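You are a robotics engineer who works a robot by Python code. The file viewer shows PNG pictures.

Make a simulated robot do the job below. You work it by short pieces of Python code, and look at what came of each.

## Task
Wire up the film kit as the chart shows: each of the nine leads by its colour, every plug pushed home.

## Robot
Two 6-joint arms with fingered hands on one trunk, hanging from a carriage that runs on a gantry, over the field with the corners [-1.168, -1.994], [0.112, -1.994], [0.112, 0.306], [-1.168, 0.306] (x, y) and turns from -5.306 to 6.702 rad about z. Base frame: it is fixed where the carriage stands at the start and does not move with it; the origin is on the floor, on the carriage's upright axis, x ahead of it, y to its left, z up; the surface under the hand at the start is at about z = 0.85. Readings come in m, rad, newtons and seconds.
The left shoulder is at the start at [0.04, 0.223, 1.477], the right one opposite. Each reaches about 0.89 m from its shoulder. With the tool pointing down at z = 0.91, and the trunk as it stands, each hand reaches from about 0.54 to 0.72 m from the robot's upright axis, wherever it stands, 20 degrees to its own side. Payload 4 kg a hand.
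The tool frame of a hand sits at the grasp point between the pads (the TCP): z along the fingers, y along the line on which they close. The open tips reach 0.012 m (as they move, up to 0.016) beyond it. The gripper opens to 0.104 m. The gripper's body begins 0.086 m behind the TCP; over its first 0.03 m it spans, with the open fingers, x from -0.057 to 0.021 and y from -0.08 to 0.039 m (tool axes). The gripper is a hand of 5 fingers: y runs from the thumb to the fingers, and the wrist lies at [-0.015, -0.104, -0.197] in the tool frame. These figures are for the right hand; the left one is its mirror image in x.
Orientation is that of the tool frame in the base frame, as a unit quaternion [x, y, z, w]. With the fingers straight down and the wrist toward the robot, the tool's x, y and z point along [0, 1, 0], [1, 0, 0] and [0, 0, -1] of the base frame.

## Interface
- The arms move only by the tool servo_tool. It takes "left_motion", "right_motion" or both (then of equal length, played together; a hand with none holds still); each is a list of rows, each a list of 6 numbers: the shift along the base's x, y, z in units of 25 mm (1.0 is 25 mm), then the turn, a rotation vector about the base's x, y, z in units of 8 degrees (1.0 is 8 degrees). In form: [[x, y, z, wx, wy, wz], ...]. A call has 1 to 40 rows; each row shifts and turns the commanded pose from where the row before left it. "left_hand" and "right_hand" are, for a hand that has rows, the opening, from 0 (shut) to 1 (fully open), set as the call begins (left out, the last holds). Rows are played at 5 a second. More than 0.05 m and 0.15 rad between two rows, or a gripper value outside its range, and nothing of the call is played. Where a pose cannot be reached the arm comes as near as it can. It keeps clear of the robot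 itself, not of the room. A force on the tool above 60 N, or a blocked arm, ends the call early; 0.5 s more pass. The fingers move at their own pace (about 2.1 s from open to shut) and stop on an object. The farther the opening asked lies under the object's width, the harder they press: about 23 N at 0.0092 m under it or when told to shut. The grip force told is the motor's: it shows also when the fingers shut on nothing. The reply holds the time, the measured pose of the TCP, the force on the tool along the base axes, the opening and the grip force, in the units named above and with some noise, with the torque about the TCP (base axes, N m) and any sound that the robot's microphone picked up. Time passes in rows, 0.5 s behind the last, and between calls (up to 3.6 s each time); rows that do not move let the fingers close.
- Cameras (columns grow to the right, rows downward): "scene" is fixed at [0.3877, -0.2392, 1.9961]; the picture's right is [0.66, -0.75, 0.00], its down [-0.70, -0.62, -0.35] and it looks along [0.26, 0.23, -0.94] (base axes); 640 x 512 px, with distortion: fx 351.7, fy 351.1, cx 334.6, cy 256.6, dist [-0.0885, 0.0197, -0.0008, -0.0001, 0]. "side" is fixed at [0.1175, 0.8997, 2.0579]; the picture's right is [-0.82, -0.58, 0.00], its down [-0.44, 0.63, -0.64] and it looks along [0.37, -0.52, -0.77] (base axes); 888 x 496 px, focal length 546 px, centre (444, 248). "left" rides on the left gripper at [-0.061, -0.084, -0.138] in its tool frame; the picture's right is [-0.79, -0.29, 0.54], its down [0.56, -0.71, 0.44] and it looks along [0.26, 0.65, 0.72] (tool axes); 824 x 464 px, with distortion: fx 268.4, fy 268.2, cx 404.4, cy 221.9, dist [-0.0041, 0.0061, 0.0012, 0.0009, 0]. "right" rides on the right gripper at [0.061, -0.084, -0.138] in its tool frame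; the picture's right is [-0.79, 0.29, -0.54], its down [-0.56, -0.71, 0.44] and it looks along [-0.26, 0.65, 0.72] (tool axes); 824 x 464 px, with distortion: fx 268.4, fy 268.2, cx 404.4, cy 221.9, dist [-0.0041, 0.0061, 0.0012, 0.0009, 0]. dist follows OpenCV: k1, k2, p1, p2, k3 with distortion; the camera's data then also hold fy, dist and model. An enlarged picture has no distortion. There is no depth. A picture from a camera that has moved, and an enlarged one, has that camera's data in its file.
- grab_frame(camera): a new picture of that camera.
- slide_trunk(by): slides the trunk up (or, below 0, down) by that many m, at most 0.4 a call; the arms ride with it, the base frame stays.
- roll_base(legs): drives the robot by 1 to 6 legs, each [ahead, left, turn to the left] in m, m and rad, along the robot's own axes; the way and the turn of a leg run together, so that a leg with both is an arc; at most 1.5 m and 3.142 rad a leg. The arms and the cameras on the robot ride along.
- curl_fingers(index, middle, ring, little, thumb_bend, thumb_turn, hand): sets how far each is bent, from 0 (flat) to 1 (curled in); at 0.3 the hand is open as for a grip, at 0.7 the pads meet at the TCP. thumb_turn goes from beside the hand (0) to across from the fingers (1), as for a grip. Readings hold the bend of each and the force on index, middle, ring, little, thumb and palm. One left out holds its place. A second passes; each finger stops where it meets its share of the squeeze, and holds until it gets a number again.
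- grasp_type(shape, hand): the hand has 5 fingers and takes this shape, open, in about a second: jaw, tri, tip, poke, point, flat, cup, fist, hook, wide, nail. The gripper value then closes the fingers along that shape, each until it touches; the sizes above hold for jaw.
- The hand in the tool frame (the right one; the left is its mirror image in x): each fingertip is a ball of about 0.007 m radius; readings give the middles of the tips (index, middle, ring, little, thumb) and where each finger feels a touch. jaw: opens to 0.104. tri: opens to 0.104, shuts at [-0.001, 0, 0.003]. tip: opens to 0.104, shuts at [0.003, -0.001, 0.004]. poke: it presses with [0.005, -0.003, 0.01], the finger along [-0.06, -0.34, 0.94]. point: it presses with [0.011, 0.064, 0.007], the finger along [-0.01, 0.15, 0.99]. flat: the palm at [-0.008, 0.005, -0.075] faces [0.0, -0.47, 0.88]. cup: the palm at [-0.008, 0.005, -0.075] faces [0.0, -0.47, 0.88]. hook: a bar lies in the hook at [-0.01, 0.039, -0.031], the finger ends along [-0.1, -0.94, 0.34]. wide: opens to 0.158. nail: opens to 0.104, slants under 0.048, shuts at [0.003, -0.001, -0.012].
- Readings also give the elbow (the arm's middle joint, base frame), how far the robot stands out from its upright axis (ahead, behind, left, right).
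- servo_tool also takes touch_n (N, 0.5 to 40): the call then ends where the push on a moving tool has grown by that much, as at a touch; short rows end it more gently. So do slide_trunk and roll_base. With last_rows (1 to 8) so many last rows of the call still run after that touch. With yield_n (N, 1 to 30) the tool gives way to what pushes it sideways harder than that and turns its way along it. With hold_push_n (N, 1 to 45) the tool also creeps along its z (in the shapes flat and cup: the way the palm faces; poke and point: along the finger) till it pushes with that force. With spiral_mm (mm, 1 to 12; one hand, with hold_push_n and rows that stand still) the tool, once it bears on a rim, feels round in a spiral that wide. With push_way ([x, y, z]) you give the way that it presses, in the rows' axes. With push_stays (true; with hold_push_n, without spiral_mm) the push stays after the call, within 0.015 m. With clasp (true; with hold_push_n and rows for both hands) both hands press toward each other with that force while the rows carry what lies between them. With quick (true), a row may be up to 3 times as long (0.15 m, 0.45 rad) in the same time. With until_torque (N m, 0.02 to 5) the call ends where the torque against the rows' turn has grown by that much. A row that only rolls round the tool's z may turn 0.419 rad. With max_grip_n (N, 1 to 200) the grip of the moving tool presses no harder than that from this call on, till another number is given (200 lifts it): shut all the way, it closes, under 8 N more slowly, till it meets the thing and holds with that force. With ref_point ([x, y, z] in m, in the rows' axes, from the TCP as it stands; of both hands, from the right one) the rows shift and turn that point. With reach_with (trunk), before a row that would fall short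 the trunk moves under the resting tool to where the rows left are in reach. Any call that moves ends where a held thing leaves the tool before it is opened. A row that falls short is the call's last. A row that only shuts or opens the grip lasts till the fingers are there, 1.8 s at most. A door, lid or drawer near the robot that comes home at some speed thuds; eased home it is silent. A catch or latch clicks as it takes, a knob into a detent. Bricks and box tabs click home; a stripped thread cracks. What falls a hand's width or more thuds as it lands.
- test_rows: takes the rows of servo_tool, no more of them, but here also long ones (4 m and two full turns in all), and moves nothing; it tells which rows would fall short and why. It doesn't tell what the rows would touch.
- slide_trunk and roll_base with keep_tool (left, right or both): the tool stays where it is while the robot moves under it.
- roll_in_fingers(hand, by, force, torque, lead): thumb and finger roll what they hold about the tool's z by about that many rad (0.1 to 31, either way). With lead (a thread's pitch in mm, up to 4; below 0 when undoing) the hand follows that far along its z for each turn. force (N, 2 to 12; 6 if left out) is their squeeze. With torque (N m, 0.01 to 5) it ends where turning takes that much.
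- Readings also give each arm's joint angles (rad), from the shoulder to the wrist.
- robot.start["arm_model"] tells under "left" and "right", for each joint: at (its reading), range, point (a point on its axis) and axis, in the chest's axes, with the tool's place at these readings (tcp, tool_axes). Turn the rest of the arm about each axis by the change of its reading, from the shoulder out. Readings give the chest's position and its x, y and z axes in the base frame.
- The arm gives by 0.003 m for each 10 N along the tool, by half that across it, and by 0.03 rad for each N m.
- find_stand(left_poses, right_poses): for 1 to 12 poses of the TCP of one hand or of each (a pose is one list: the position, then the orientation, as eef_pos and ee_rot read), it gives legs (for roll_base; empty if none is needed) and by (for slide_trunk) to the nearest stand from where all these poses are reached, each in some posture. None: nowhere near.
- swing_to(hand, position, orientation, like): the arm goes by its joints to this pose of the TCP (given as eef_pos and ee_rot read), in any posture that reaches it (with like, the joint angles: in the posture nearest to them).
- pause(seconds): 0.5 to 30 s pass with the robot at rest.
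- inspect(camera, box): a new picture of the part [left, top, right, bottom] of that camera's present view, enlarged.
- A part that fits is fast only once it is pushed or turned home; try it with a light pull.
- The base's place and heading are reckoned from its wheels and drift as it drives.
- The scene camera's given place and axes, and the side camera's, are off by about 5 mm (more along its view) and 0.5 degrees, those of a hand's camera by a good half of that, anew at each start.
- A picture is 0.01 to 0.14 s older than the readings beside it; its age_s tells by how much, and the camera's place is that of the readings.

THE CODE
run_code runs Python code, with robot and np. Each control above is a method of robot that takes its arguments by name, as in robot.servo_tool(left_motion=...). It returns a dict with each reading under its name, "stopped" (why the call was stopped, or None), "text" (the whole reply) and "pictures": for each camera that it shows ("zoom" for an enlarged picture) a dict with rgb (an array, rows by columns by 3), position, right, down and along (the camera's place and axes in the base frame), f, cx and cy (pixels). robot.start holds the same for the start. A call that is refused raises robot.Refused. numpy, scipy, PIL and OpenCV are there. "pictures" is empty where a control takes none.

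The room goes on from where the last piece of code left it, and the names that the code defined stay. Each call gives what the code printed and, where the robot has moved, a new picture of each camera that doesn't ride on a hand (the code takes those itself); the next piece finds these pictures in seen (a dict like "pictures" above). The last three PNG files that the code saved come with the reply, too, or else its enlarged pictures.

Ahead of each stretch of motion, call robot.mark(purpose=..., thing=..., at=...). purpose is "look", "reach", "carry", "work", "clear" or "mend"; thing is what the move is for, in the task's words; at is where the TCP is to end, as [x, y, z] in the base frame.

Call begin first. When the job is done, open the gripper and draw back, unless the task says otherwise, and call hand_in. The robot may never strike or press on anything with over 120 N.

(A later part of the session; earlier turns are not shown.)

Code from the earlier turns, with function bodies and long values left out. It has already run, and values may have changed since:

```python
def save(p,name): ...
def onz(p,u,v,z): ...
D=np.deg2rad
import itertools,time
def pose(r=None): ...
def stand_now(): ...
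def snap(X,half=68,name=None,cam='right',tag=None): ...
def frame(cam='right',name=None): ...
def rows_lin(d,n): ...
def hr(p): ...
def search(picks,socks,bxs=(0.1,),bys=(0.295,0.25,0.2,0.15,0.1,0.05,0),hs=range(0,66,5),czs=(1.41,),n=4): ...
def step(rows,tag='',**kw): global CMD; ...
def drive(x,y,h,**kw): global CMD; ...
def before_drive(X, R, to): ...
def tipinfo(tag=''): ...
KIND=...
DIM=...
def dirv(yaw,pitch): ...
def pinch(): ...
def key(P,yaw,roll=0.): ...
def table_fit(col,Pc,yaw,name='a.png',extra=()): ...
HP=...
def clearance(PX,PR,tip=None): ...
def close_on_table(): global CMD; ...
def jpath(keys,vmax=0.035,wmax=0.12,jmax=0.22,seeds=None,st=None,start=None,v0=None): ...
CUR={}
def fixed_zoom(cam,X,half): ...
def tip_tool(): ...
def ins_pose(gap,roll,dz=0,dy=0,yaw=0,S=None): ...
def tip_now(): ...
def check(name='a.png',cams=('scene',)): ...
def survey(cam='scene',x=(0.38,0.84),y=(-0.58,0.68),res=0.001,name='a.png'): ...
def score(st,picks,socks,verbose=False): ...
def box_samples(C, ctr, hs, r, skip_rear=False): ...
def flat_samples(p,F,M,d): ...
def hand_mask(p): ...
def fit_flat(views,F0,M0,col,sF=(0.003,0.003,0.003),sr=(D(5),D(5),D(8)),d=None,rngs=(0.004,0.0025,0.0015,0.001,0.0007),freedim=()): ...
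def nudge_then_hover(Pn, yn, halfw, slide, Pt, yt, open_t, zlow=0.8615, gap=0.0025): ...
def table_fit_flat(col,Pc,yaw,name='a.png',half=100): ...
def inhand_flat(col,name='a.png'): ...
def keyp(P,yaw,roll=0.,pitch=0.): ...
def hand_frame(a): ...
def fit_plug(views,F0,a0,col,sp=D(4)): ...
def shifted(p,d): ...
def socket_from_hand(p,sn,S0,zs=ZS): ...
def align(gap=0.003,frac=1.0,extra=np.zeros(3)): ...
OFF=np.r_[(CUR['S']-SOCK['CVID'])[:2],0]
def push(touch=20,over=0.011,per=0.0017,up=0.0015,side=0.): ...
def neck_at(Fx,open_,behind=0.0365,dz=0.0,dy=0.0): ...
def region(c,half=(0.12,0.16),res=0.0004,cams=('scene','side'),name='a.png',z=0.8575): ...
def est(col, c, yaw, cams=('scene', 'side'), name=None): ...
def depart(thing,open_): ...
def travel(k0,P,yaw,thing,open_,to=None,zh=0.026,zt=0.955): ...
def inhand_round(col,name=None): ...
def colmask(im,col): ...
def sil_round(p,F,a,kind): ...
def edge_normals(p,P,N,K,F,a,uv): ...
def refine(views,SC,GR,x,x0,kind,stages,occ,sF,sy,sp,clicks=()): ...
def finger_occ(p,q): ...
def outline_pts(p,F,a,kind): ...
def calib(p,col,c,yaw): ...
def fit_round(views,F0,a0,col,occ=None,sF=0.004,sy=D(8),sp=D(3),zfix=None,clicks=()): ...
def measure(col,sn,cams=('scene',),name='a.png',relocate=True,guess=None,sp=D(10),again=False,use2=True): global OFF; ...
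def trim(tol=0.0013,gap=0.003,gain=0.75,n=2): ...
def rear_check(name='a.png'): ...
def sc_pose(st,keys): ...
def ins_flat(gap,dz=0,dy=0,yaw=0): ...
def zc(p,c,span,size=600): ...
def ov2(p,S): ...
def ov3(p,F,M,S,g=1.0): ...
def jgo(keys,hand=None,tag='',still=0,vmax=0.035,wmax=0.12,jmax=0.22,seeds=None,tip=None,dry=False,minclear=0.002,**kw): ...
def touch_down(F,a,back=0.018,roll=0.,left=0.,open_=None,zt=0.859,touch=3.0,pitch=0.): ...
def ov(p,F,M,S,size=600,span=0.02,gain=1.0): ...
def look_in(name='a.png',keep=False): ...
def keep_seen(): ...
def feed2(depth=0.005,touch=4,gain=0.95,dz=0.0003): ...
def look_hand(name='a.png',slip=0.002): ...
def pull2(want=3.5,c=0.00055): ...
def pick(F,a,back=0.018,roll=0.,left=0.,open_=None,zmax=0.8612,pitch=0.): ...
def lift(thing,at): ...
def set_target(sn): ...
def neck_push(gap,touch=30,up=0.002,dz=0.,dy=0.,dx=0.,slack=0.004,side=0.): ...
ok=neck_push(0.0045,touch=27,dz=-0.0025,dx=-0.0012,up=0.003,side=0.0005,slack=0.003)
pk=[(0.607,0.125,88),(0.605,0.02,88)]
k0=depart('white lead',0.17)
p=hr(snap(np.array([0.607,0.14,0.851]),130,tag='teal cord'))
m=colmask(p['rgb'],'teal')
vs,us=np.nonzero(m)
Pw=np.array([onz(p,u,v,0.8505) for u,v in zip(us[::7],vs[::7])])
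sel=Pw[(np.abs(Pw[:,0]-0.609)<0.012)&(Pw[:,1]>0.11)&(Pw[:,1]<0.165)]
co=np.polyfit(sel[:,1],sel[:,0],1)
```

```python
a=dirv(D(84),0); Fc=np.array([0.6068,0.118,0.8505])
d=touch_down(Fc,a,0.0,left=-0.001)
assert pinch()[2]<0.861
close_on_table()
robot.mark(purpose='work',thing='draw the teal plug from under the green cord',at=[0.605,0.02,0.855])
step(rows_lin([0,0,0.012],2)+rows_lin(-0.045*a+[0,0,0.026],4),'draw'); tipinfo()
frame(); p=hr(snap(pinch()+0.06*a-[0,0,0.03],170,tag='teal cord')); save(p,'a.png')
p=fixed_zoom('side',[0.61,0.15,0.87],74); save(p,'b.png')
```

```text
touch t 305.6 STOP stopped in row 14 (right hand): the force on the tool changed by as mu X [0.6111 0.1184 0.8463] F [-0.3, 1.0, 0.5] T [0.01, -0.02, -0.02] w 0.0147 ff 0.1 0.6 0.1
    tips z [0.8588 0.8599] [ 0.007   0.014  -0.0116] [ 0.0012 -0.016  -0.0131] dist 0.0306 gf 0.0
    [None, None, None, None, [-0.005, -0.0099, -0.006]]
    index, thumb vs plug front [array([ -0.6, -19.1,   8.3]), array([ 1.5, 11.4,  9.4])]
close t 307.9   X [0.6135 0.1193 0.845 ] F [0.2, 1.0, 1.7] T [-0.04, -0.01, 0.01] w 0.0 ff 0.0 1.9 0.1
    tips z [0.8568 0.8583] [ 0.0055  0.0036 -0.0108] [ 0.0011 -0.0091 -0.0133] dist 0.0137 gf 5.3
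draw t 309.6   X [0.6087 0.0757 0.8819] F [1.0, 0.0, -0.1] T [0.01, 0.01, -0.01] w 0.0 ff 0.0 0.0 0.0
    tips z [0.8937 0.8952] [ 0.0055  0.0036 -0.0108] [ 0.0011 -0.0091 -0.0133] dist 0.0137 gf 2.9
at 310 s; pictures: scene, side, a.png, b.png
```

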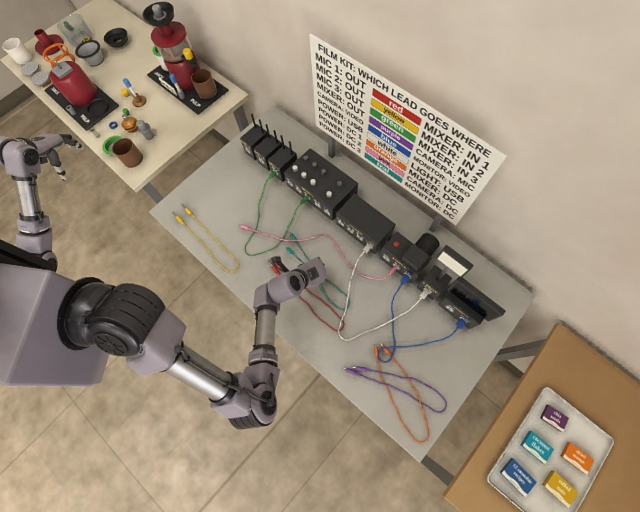

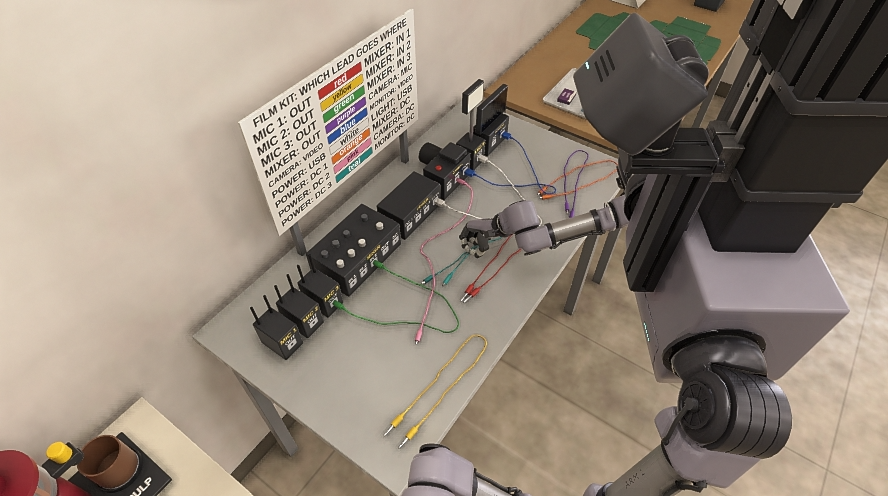

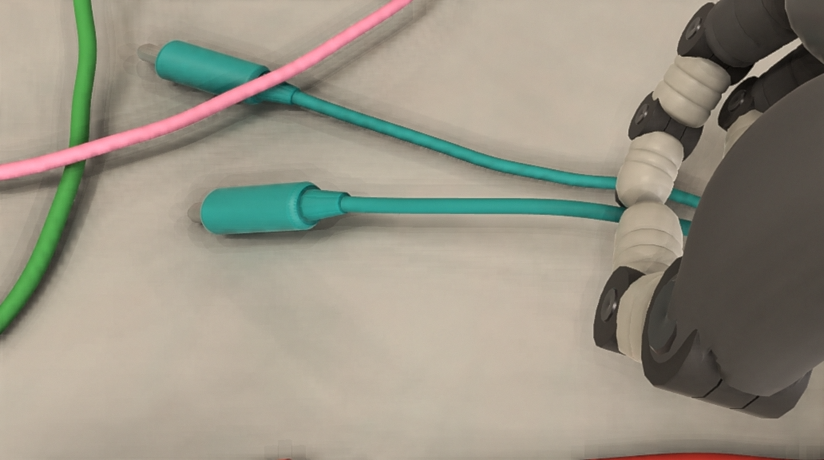

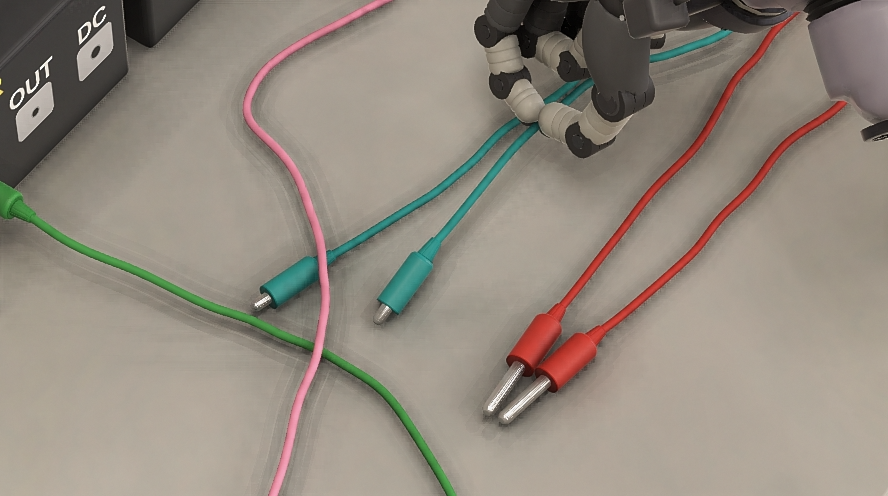

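```python
step(rows_lin(-0.038*a+[0,0,-0.030],4)+rows_lin([0,0,-0.003],1),'lay'); tipinfo()
step([[0]*6]*2,'open',right_hand=0.245)
c,yw=est('teal',[0.612,0.145],D(85),cams=('side',),name='b.png')
P=np.r_[(c-0.004*dirv(yw,0))[:2],0.885]+OFF
robot.mark(purpose='reach',thing='teal lead, first plug',at=[float(x) for x in P-[0,0,0.026]])
assert abs(yw-D(85))<D(20) and np.linalg.norm(c[:2]-[0.612,0.145])<0.02
jgo([key(pinch()+[0,0.004,0.02],D(84)),key(P,yw)],still=1,vmax=0.025,tag='hover')
F,a=table_fit('teal',c+OFF,yw)
```

```text
lay t 311.2   X [0.6028 0.0353 0.8498] F [-0.3, 0.1, -0.2] T [0.02, 0.02, 0.0] w 0.0 ff 0.0 0.1 0.0
    tips z [0.8616 0.8631] [ 0.0055  0.0036 -0.0108] [ 0.0011 -0.0091 -0.0133] dist 0.0137 gf 3.0
open t 312.3   X [0.6028 0.0352 0.8499] F [-0.2, 0.1, -0.4] T [0.0, 0.02, 0.02] w 0.0248 ff 0.0 0.1 0.1
  est teal side [0.6117 0.1446] 81.0 [(53, 53)]
  path {'n': 7, 'margin': 0.51, 'min_q6': 0.64, 'max_q2': 0.66, 'elbow_z': 1.094, 'end': [-0.37, 0.31, 1.84, -0.17, -0.95, 1.4]} clear ((0.131, 6, 3, 0), 0.026)
hover t 314.1   X [0.6134 0.1382 0.8705] F [0.4, -0.8, 0.0] T [0.0, -0.02, 0.01] w 0.0248 ff 0.0 0.1 0.1
    err mm [-1.3  0.1 -1.4] deg [-0.3  0.3 -0.1]
fit centre [0.6098 0.1373 0.8548] yaw 79.8 [(69, 84)]
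at 314 s; pictures: scene, side, b.png, a.png
```

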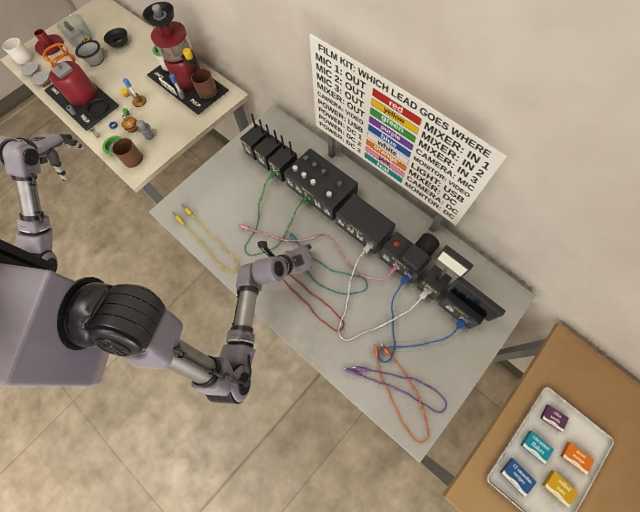

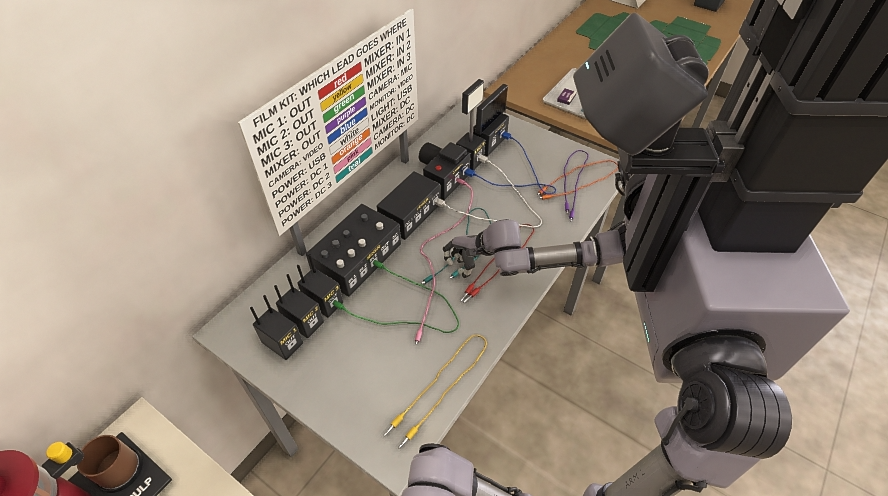

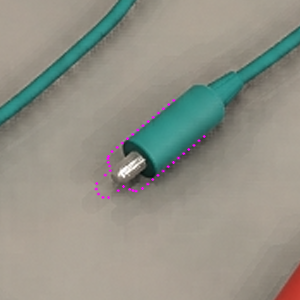

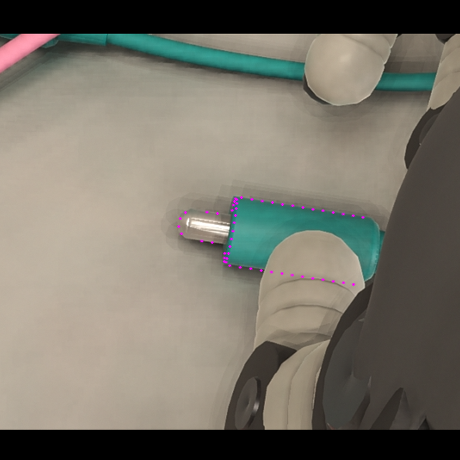

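```python
a=dirv(D(81),0)
pick(F,a,0.018,pitch=D(2))
lift('teal lead, first plug to MONITOR DC',[0.76,-0.362,0.887]); inhand_round('teal','a.png')
T=region((0.64,0.0),(0.13,0.24),0.00055,name='b.png')
```

```text
touch t 317.2 STOP stopped in row 12 (right hand): the force on the tool changed by as mu X [0.6101 0.1342 0.8446] F [-0.3, -0.2, 1.1] T [0.01, -0.03, -0.01] w 0.025 ff 0.7 0.0 0.0
    tips z [0.8571 0.8582] [ 0.0082  0.0185 -0.0117] [ 0.     -0.0208 -0.013 ] dist 0.0402 gf 0.1
    [[0.0037, 0.0144, -0.005], None, None, None, None]
    index, thumb vs plug front [array([-18.9, -20.2,   2.2]), array([-16.6,  19.9,   3.4])]
close t 318.9   X [0.6091 0.1349 0.8448] F [-0.2, 0.7, 2.6] T [0.03, 0.02, -0.01] w 0.0092 ff 3.6 6.3 0.1
    tips z [0.8579 0.8597] [ 0.0066  0.0078 -0.0122] [ 0.0005 -0.0143 -0.0147] dist 0.0231 gf 4.7
lift t 319.9   X [0.6098 0.1342 0.8684] F [0.0, -1.3, 0.7] T [-0.02, -0.03, -0.01] w 0.0061 ff 8.2 8.4 0.1
    tips z [0.8816 0.8805] [ 0.0072  0.0067 -0.0119] [-0.0004 -0.0127 -0.0122] dist 0.0208 gf 9.5
in hand [(66, 78)] [18.5 -8.3 -1.7] [ 0.875 -0.291  0.386] guess [18.1 -8.9 -3. ]
at 320 s; pictures: scene, side, a.png, b.png
```

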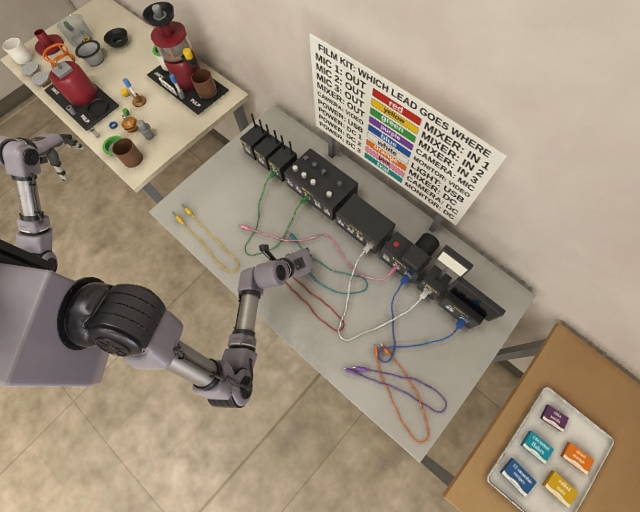

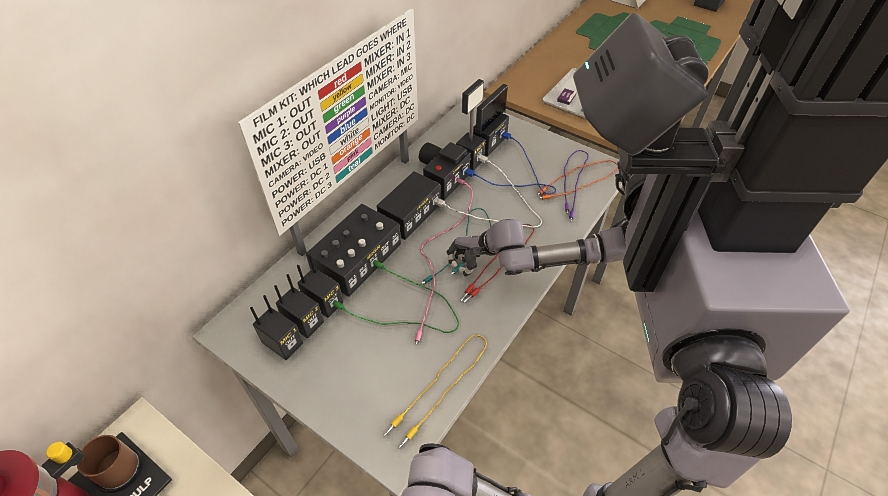

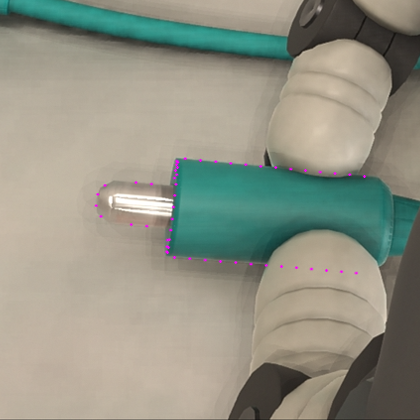

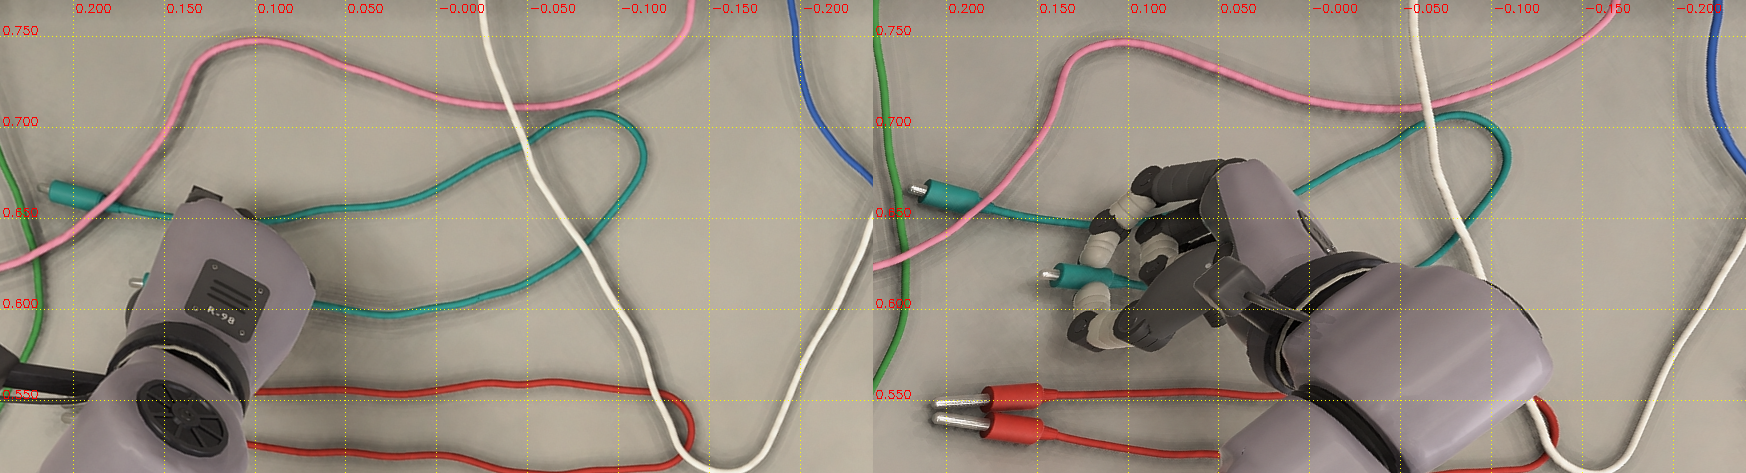

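```python
sn='MONDC'; set_target(sn); to=(0.1,0.05,D(28))
kb=before_drive(*keyp([0.715,-0.455,1.035],D(-14),0,D(5)),to); print(kb[0])
for k1,k2 in [(keyp([0.63,0.17,0.99],D(70),0,D(12)),keyp([0.68,0.13,1.07],D(40),0,D(25))),(keyp([0.64,0.18,0.99],D(70),0,D(15)),keyp([0.69,0.16,1.07],D(45),0,D(25)))]:
    try: jgo([k1,k2,kb],dry=True,vmax=0.04,wmax=0.13,tip=tip_tool())
    except AssertionError as e: print(e)
ks=[ins_pose(g,0) for g in (0.0,-0.0098)]; print(clearance([k[0] for k in ks],[k[1] for k in ks])); X,R=ks[1]; print(X+HP[7:9]@R.T)
```

```text
[ 0.73813129 -0.18149449  1.02189321]
  path {'n': 18, 'margin': -0.32, 'min_q6': 0.91, 'max_q2': 1.39, 'elbow_z': 1.092, 'end': [-0.38, 1.22, 1.63, 0.6, -1.58, 2.89]} clear ((0.081, 17, 12, 2), 0.065)
  path {'n': 18, 'margin': -0.14, 'min_q6': 0.91, 'max_q2': 1.39, 'elbow_z': 1.084, 'end': [-0.38, 1.22, 1.63, 0.6, -1.58, 2.89]} clear ((0.081, 17, 12, 2), 0.063)
((0.0, 1, 2, 0), 9.0)
[[ 0.80919203 -0.298129    1.03435529]
 [ 0.81804415 -0.29498109  1.04007635]]
at 320 s; pictures: none, as the robot has not moved
```

```python
def try_paths(cands,**kw):
    out=[]
    for tag,ks in cands:
        try:
            rows,PX,PR,info=jpath(ks,0.04,0.13,0.22,None); out.append((info['margin'],tag,info['n'],info['min_q6'],info['max_q2']))
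        except AssertionError: pass
    out.sort(key=lambda o:-o[0]); return out[:6]
c_=[]
for y2,p2,x2,pb_ in itertools.product((25,35,45),(15,25),(0.69,0.72),(0,-8)):
    kb=before_drive(*keyp([0.715,-0.455,1.03],D(-10),0,D(pb_)),to)
    c_.append(((y2,p2,x2,pb_),[keyp([0.64,0.175,0.98],D(65),0,D(12)),keyp([x2,0.15,1.06],D(y2),0,D(p2)),kb]))
for o in try_paths(c_): print(o)
```

```text
(0.25, (45, 15, 0.69, -8), 16, 0.91, 1.08)
(0.25, (45, 25, 0.69, -8), 17, 0.91, 1.13)
(0.25, (45, 25, 0.72, -8), 17, 0.91, 1.1)
(0.24, (35, 25, 0.69, -8), 18, 0.91, 1.08)
(0.21, (35, 25, 0.72, -8), 18, 0.91, 1.08)
(0.19, (25, 15, 0.69, 0), 19, 0.91, 1.2)
at 320 s; pictures: none, as the robot has not moved
```

```python
kb=before_drive(*keyp([0.715,-0.455,1.03],D(-10),0,D(-8)),to)
jgo([keyp([0.64,0.175,0.98],D(65),0,D(12)),keyp([0.69,0.15,1.06],D(45),0,D(22)),kb],vmax=0.04,wmax=0.13,tip=tip_tool(),tag='carry'); tipinfo()
T=survey('scene',name='b.png')
```

```text
path {'n': 17, 'margin': 0.25, 'min_q6': 0.91, 'max_q2': 1.09, 'elbow_z': 1.082, 'end': [-0.13, 1.08, 1.48, 0.54, -1.76, 2.49]} clear ((0.073, 16, 12, 2), 0.061)
carry t 323.7   X [ 0.7356 -0.1815  1.0148] F [-0.7, 0.0, 0.7] T [0.01, 0.02, -0.03] w 0.0055 ff 13.8 13.2 0.1
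    err mm [ 0.2 -0.3 -2.2] deg [-0.1 -0.   0.2]
    tips z [1.0278 1.0287] [ 0.0072  0.0067 -0.0119] [ 0.0003 -0.0131 -0.0139] dist 0.0211 gf 10.6
at 324 s; pictures: scene, side, b.png
```

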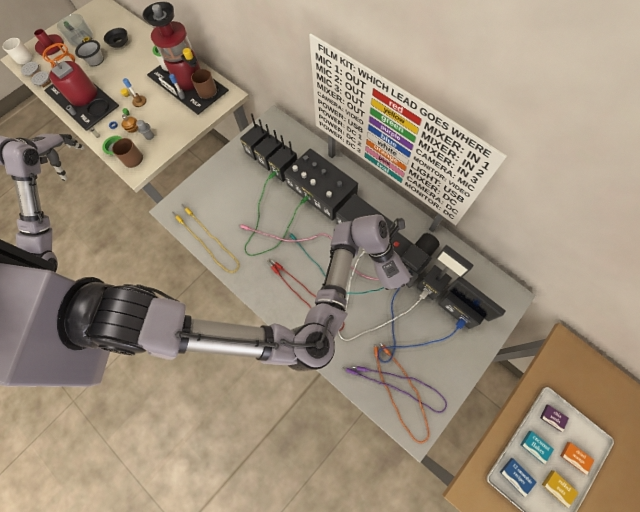

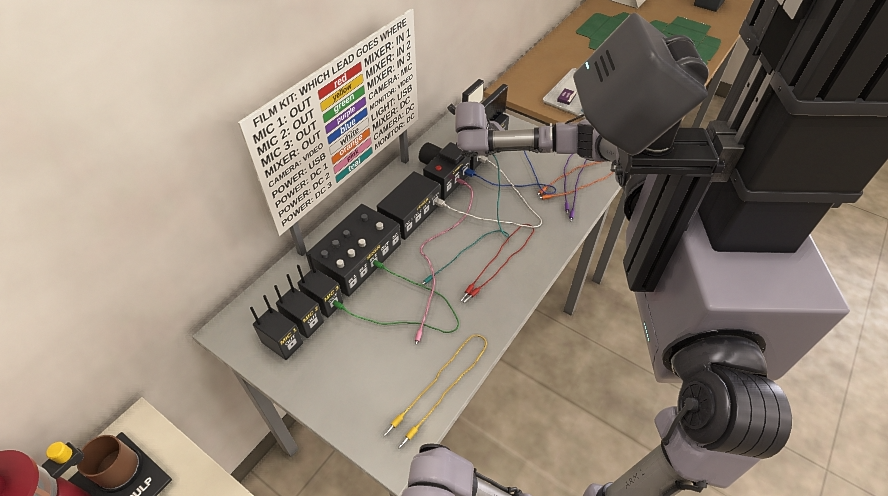

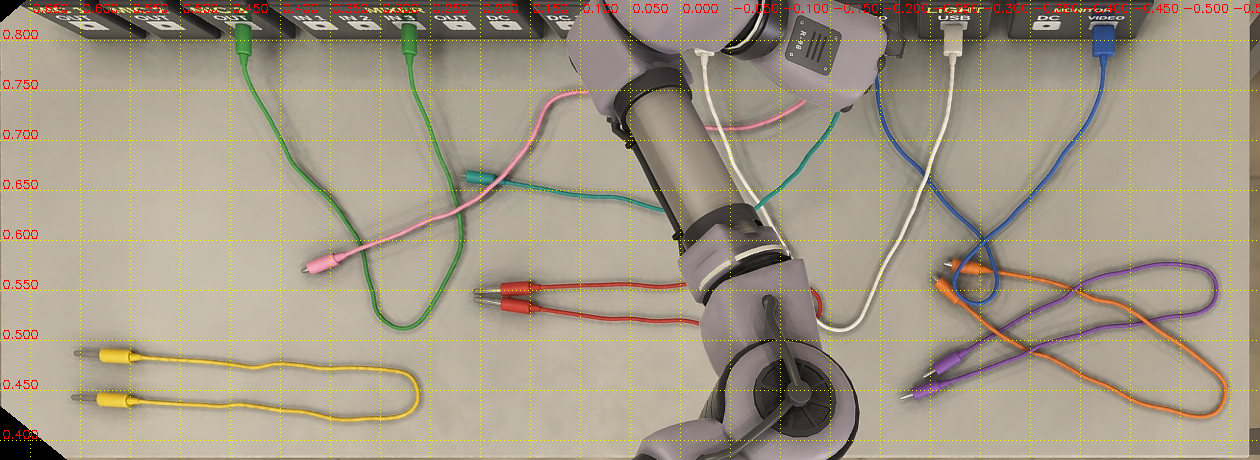

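```python
p=fixed_zoom('side',[0.62,-0.06,0.88],80); save(p,'a.png')
```

```text
at 324 s; pictures: a.png
```

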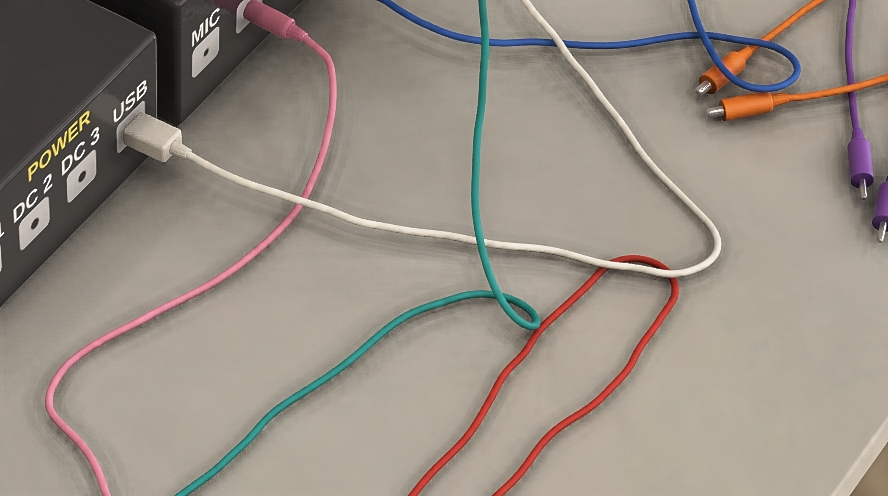

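```python
drive(*to); tipinfo()
T=survey('scene',name='b.png')
```

```text
leg [-0.089 -0.196] -0.098 max x,y [0.1   0.253]
drive t 325.9   X [ 0.7172 -0.4553  1.0162] F [-0.8, -0.2, 1.2] T [0.05, 0.03, -0.02] w 0.006 ff 9.2 9.0 0.0
   stand [0.0992, 0.046, 0.499]
    tips z [1.0292 1.0301] [ 0.0072  0.0067 -0.0119] [ 0.0006 -0.0136 -0.0138] dist 0.0214 gf 10.5
at 326 s; pictures: scene, side, b.png
```

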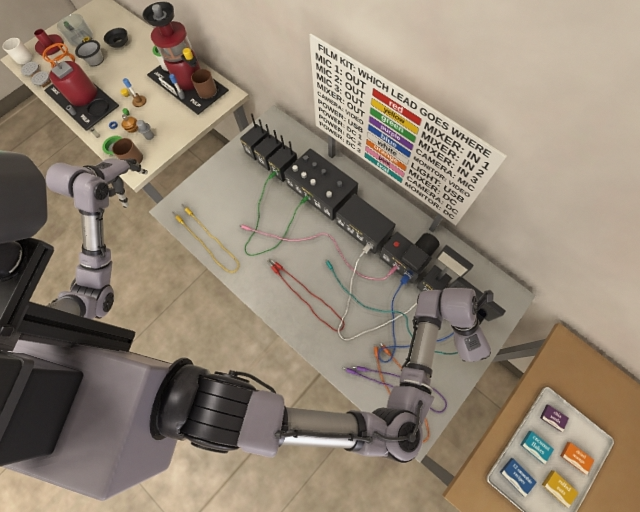

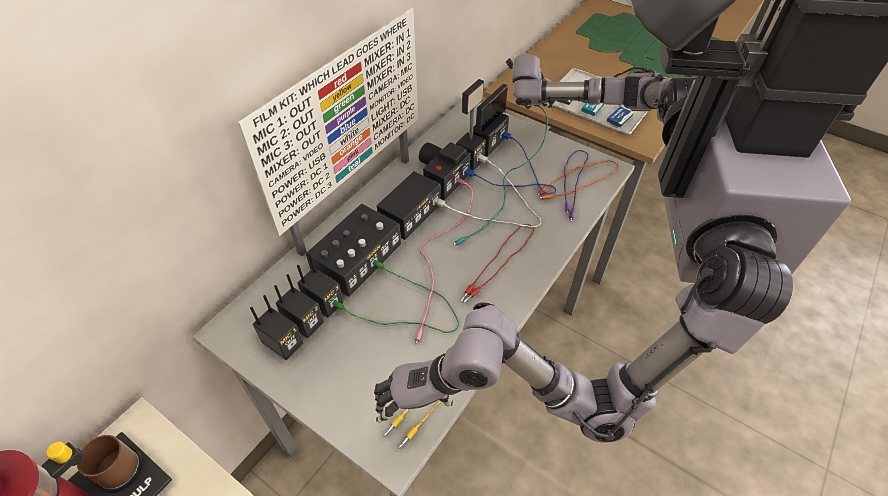

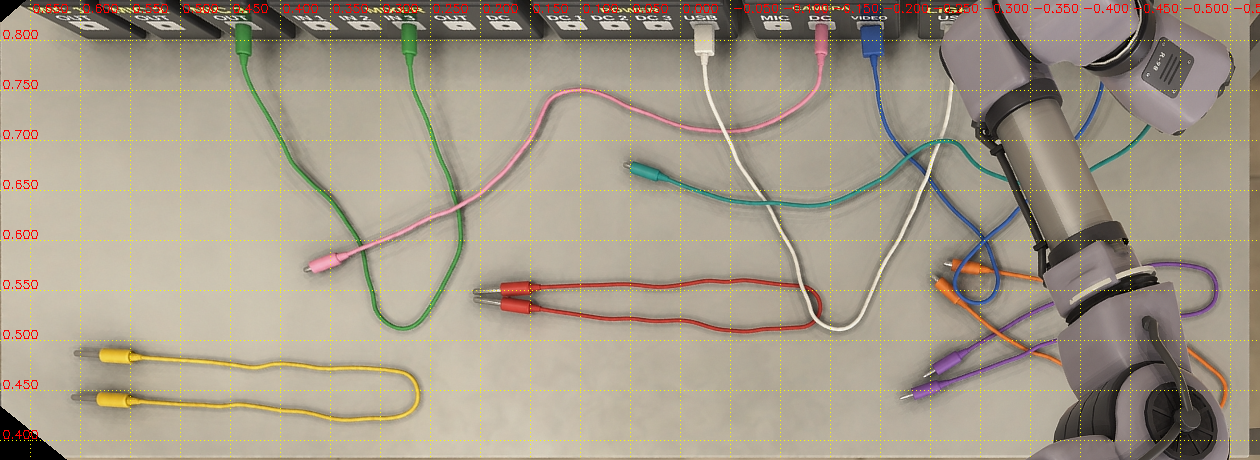

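```python
jgo([ins_pose(0.05,0,0.035,-0.02),ins_pose(0.027,0,0.001)],tip=tip_tool(),vmax=0.03,still=1,tag='standoff'); tipinfo()
F,a,S=measure('teal',sn,cams=('scene',),name='a.png')
```

```text
path {'n': 8, 'margin': 0.25, 'min_q6': 1.41, 'max_q2': 1.07, 'elbow_z': 1.126, 'end': [0.08, 0.58, 1.16, -0.08, -1.41, 2.43]} clear ((0.023, 7, 12, 0), 0.041)
standoff t 328.2   X [ 0.7472 -0.3639  0.8763] F [0.5, 0.7, -0.7] T [-0.01, 0.01, 0.03] w 0.0059 ff 9.0 8.8 0.1
    err mm [-0.6  2.7 -2.4] deg [-0.1  0.1  0.1]
    tips z [0.8895 0.8897] [ 0.0072  0.0067 -0.0119] [-0.0003 -0.0123 -0.0137] dist 0.0205 gf 10.1
   sockets seen [('MONDC', [0.4, 0.4])]
   tip-S [-28.1  -0.4  -1.3] yaw,pitch [-4.4  2.3] [(75, 79), ('second view', np.float64(-2.2), 32.1, 18.0)] F tool [18.9 -5.4  0.5] a [ 0.91  -0.219  0.351] S [ 0.8034 -0.3647  0.8851]
at 328 s; pictures: scene, side, a.png
```

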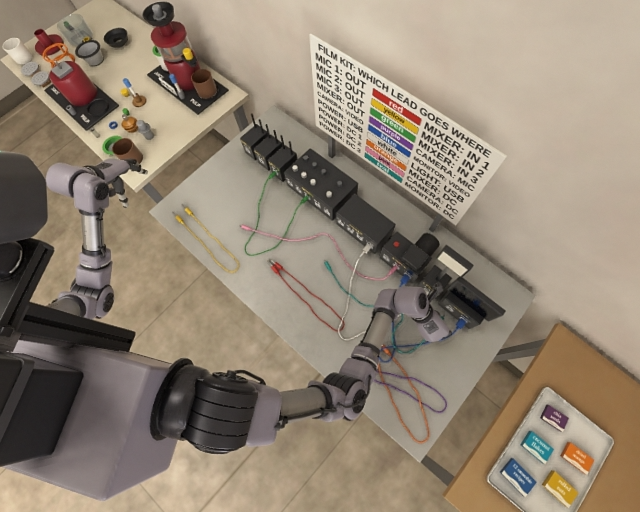

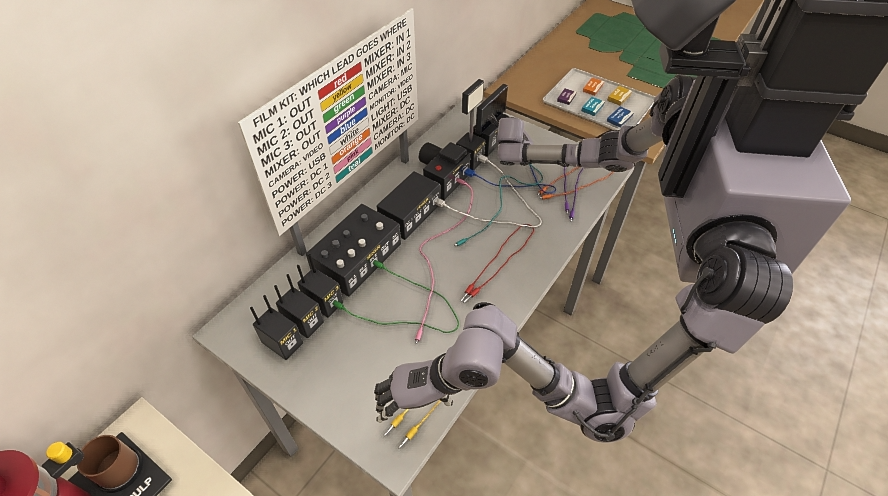

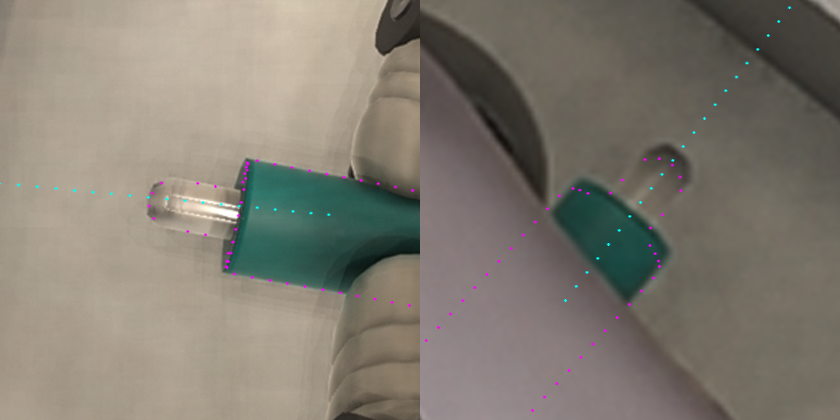

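```python
robot.mark(purpose='work',thing='teal plug into MONITOR DC',at=[0.785,-0.364,0.878])
align(0.0045); look_in()
```

```text
align t 329.6   X [ 0.7689 -0.3643  0.8789] F [0.1, -0.8, 0.2] T [0.0, 0.01, -0.01] w 0.0059 ff 9.1 8.8 0.1
    err mm [-2.   3.  -1.3] deg [-0.2  0.1  0. ]
    tip-S by reading [-6.2  1.4  0.2]
   seen tip-S [-6.3  1.  -0.4] yaw, nose-up, roll [-0.4  0.5] [(67, 74), ('second view', np.float64(-3.0), 19.0, 9.5)] reading [-6.2  1.4  0.2]
at 330 s; pictures: scene, side, a.png
```

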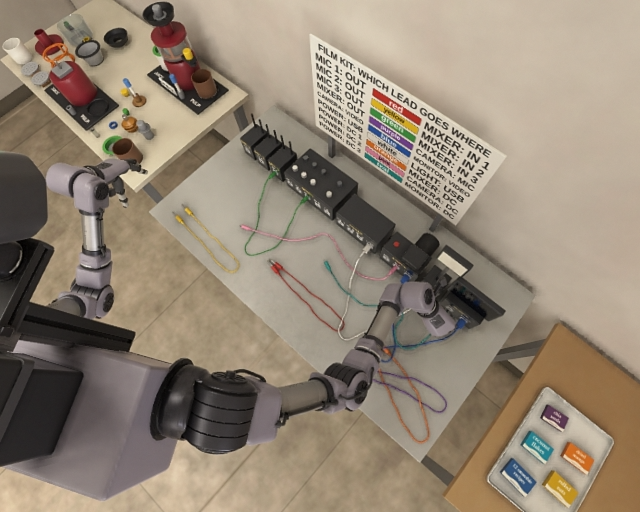

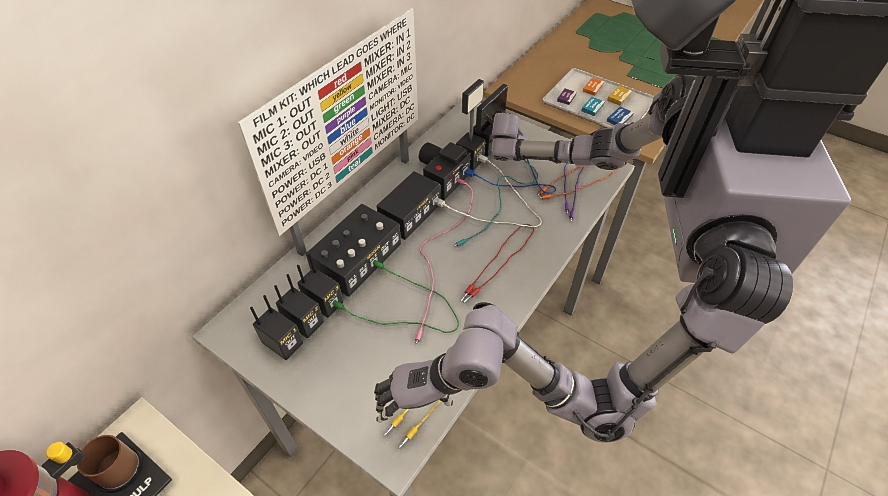

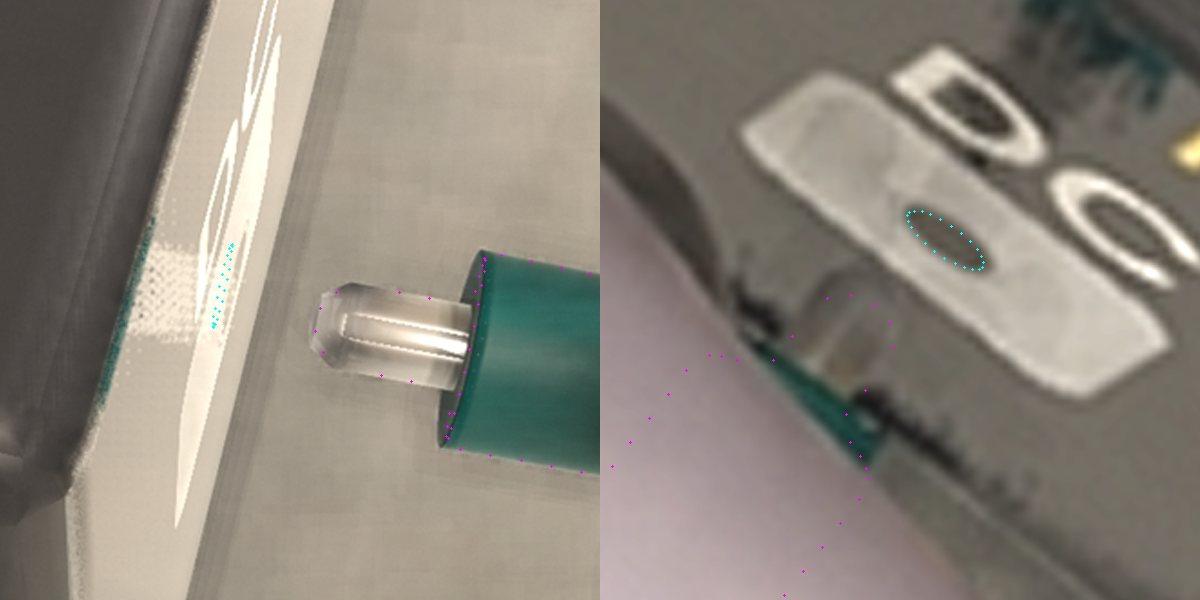

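```python
keep_seen(); CUR['S']=S=CUR['S']+[-0.0009,-0.0006,-0.0012]
B0=CUR['views'][1]; CUR['views'][1]=shifted(B0,np.array([-0.0009,-0.0006,-0.0012]))
e=feed2(dz=0); look_hand('a.png',slip=0.0005)
```

```text
feed t 332.1 STOP stopped in row 10 (right hand): the force on the tool changed by as mu X [ 0.7776 -0.3674  0.8785] F [-2.5, -0.3, -0.8] T [-0.01, -0.03, 0.05] w 0.005 ff 19.0 17.8 0.1
    tip-S by reading [ 3.3 -1.5  0.4]
   front-S [-7.8 -1.1 -0.6] yaw, nose-up, roll [ 2.4 -0.7] [(56, 69)] pinch-S [-25.8   0.1   7.9]
at 332 s; pictures: scene, side, a.png
```

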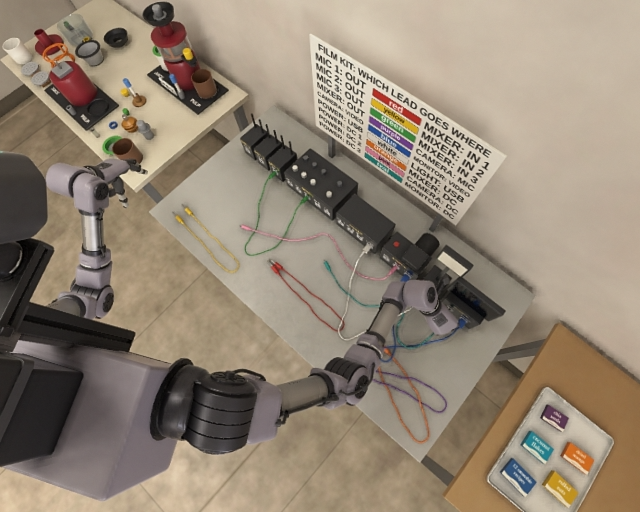

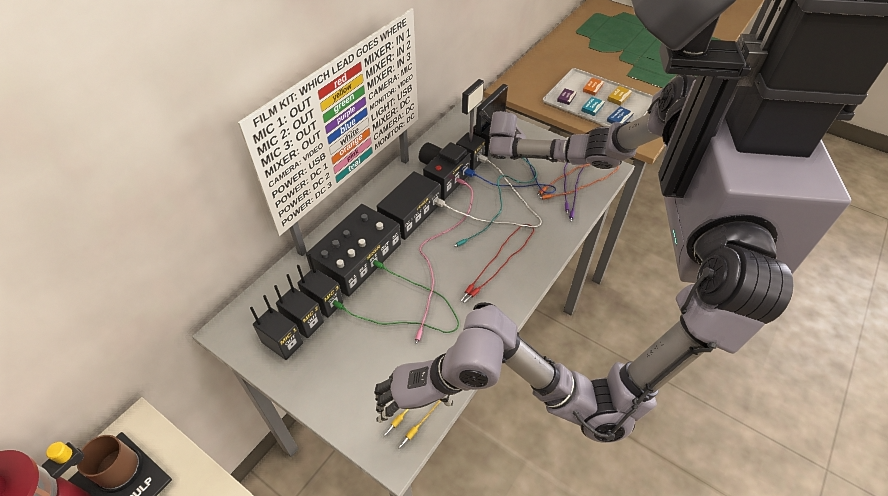

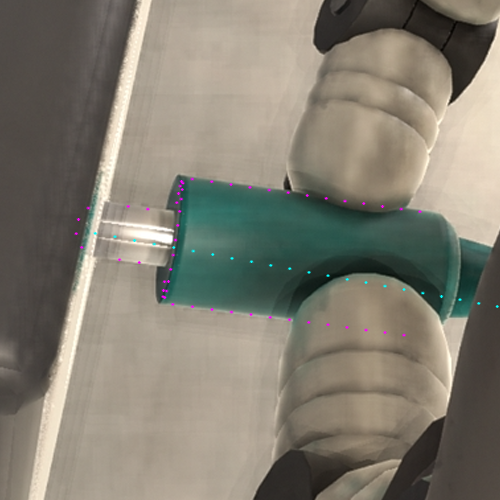

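```python
def push2(touch=15,over=0.011,up=0.0025,side=0.001,dyaw=-1.5,pre=(0,0),per=0.0017):
    lp=DIM[KIND[CUR['col']]]['lp']; d=lp-(tip_now()-CUR['S'])[0]+over; n=int(np.ceil(d/per)); rows=np.array(rows_lin([d,0,0],n)); k=min(n,6)
    rows[:k,2]+=up/k/0.025; rows[:k,1]+=side/k/0.025; rows[:k,5]+=dyaw/k/8; rows[0,1]+=pre[0]/0.025; rows[0,2]+=pre[1]/0.025
    r=step(rows,'push',touch_n=touch); tipinfo()
    e=tip_now()-CUR['S']; print('    short of home by reading',round((lp-e[0])*1000,1),'off axis',np.round(e[1:]*1000,1)); return 'snap' in r['text'] or 'click' in r['text']
ok=push2(touch=14,over=0.011,up=0.002,side=0.001,dyaw=-1.5,pre=(0.001,0))
if ok: pull2()
look_hand('a.png'); print(ok)
```

```text
push t 334.5 STOP stopped in row 10 (right hand): the force on the tool changed by as mu X [ 0.7799 -0.3667  0.8758] F [-8.2, -0.6, 0.2] T [0.03, -0.08, -0.04] w 0.005 ff 21.7 20.6 0.1
    tips z [0.8897 0.8894] [ 0.0064  0.0071 -0.0129] [-0.002  -0.0123 -0.0145] dist 0.0212 gf 23.1
    short of home by reading 4.2 off axis [-1.6 -2.4]
   front-S [-7.9 -0.8 -2.8] yaw, nose-up, roll [1.2 1.4] [(42, 55)] pinch-S [-24.7   0.9   5.7]
False
at 335 s; pictures: scene, side, a.png
```

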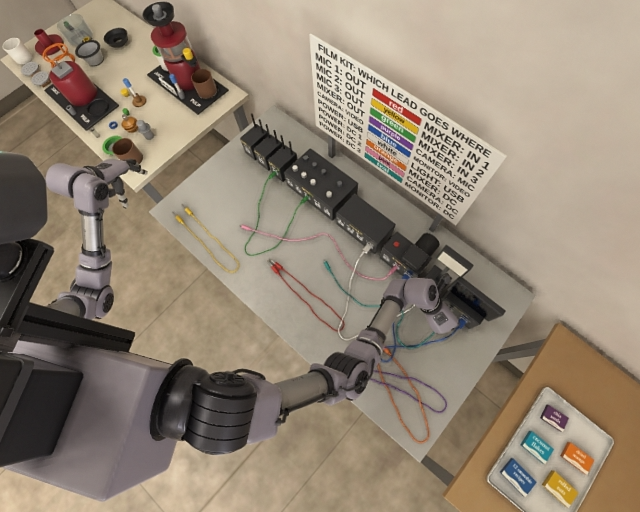

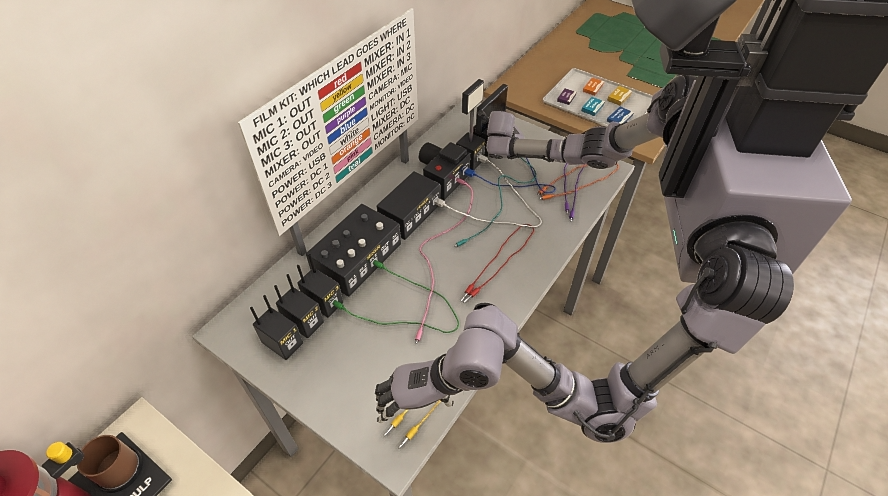

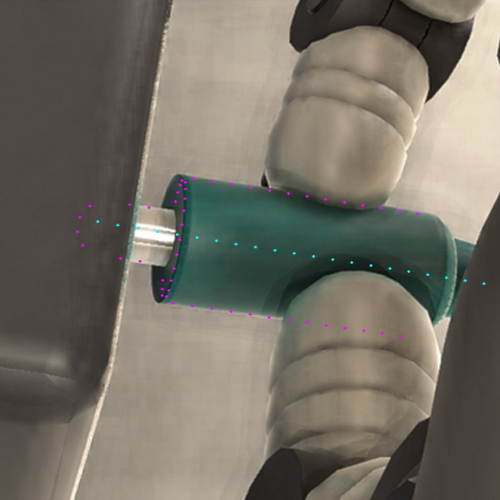

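```python
r0=[list(np.array([-0.001,0.0004,0.0022])/0.025)+[0,0,0],[0]*6]
rows=np.array(rows_lin([0.018,0,0],11)); rows[:4,2]+=0.002/4/0.025; rows[:4,1]+=0.0005/4/0.025
r=step(r0+list(rows),'push',touch_n=11); tipinfo(); ok='snap' in r['text']
print(np.round((tip_now()-S)*1000,1))
if ok: pull2()
look_hand('a.png',slip=0.003); print(ok)
```

```text
push t 337.1 STOP stopped in row 10 (right hand): the force on the tool changed by as mu X [ 0.7841 -0.368   0.8794] F [-8.7, -1.7, -0.9] T [-0.01, -0.05, -0.02] w 0.0041 ff 22.1 23.7 0.1
    tips z [0.892  0.8917] [ 0.0065  0.0073 -0.0115] [-0.0047 -0.011  -0.0141] dist 0.0216 gf 23.2
[ 9.9 -3.   0.9]
   front-S [-6.5 -1.3  0.5] yaw, nose-up, roll [-3.2 -1.2] [(31, 46)] pinch-S [-21.4  -0.8   8. ]
False
at 337 s; pictures: scene, side, a.png
```

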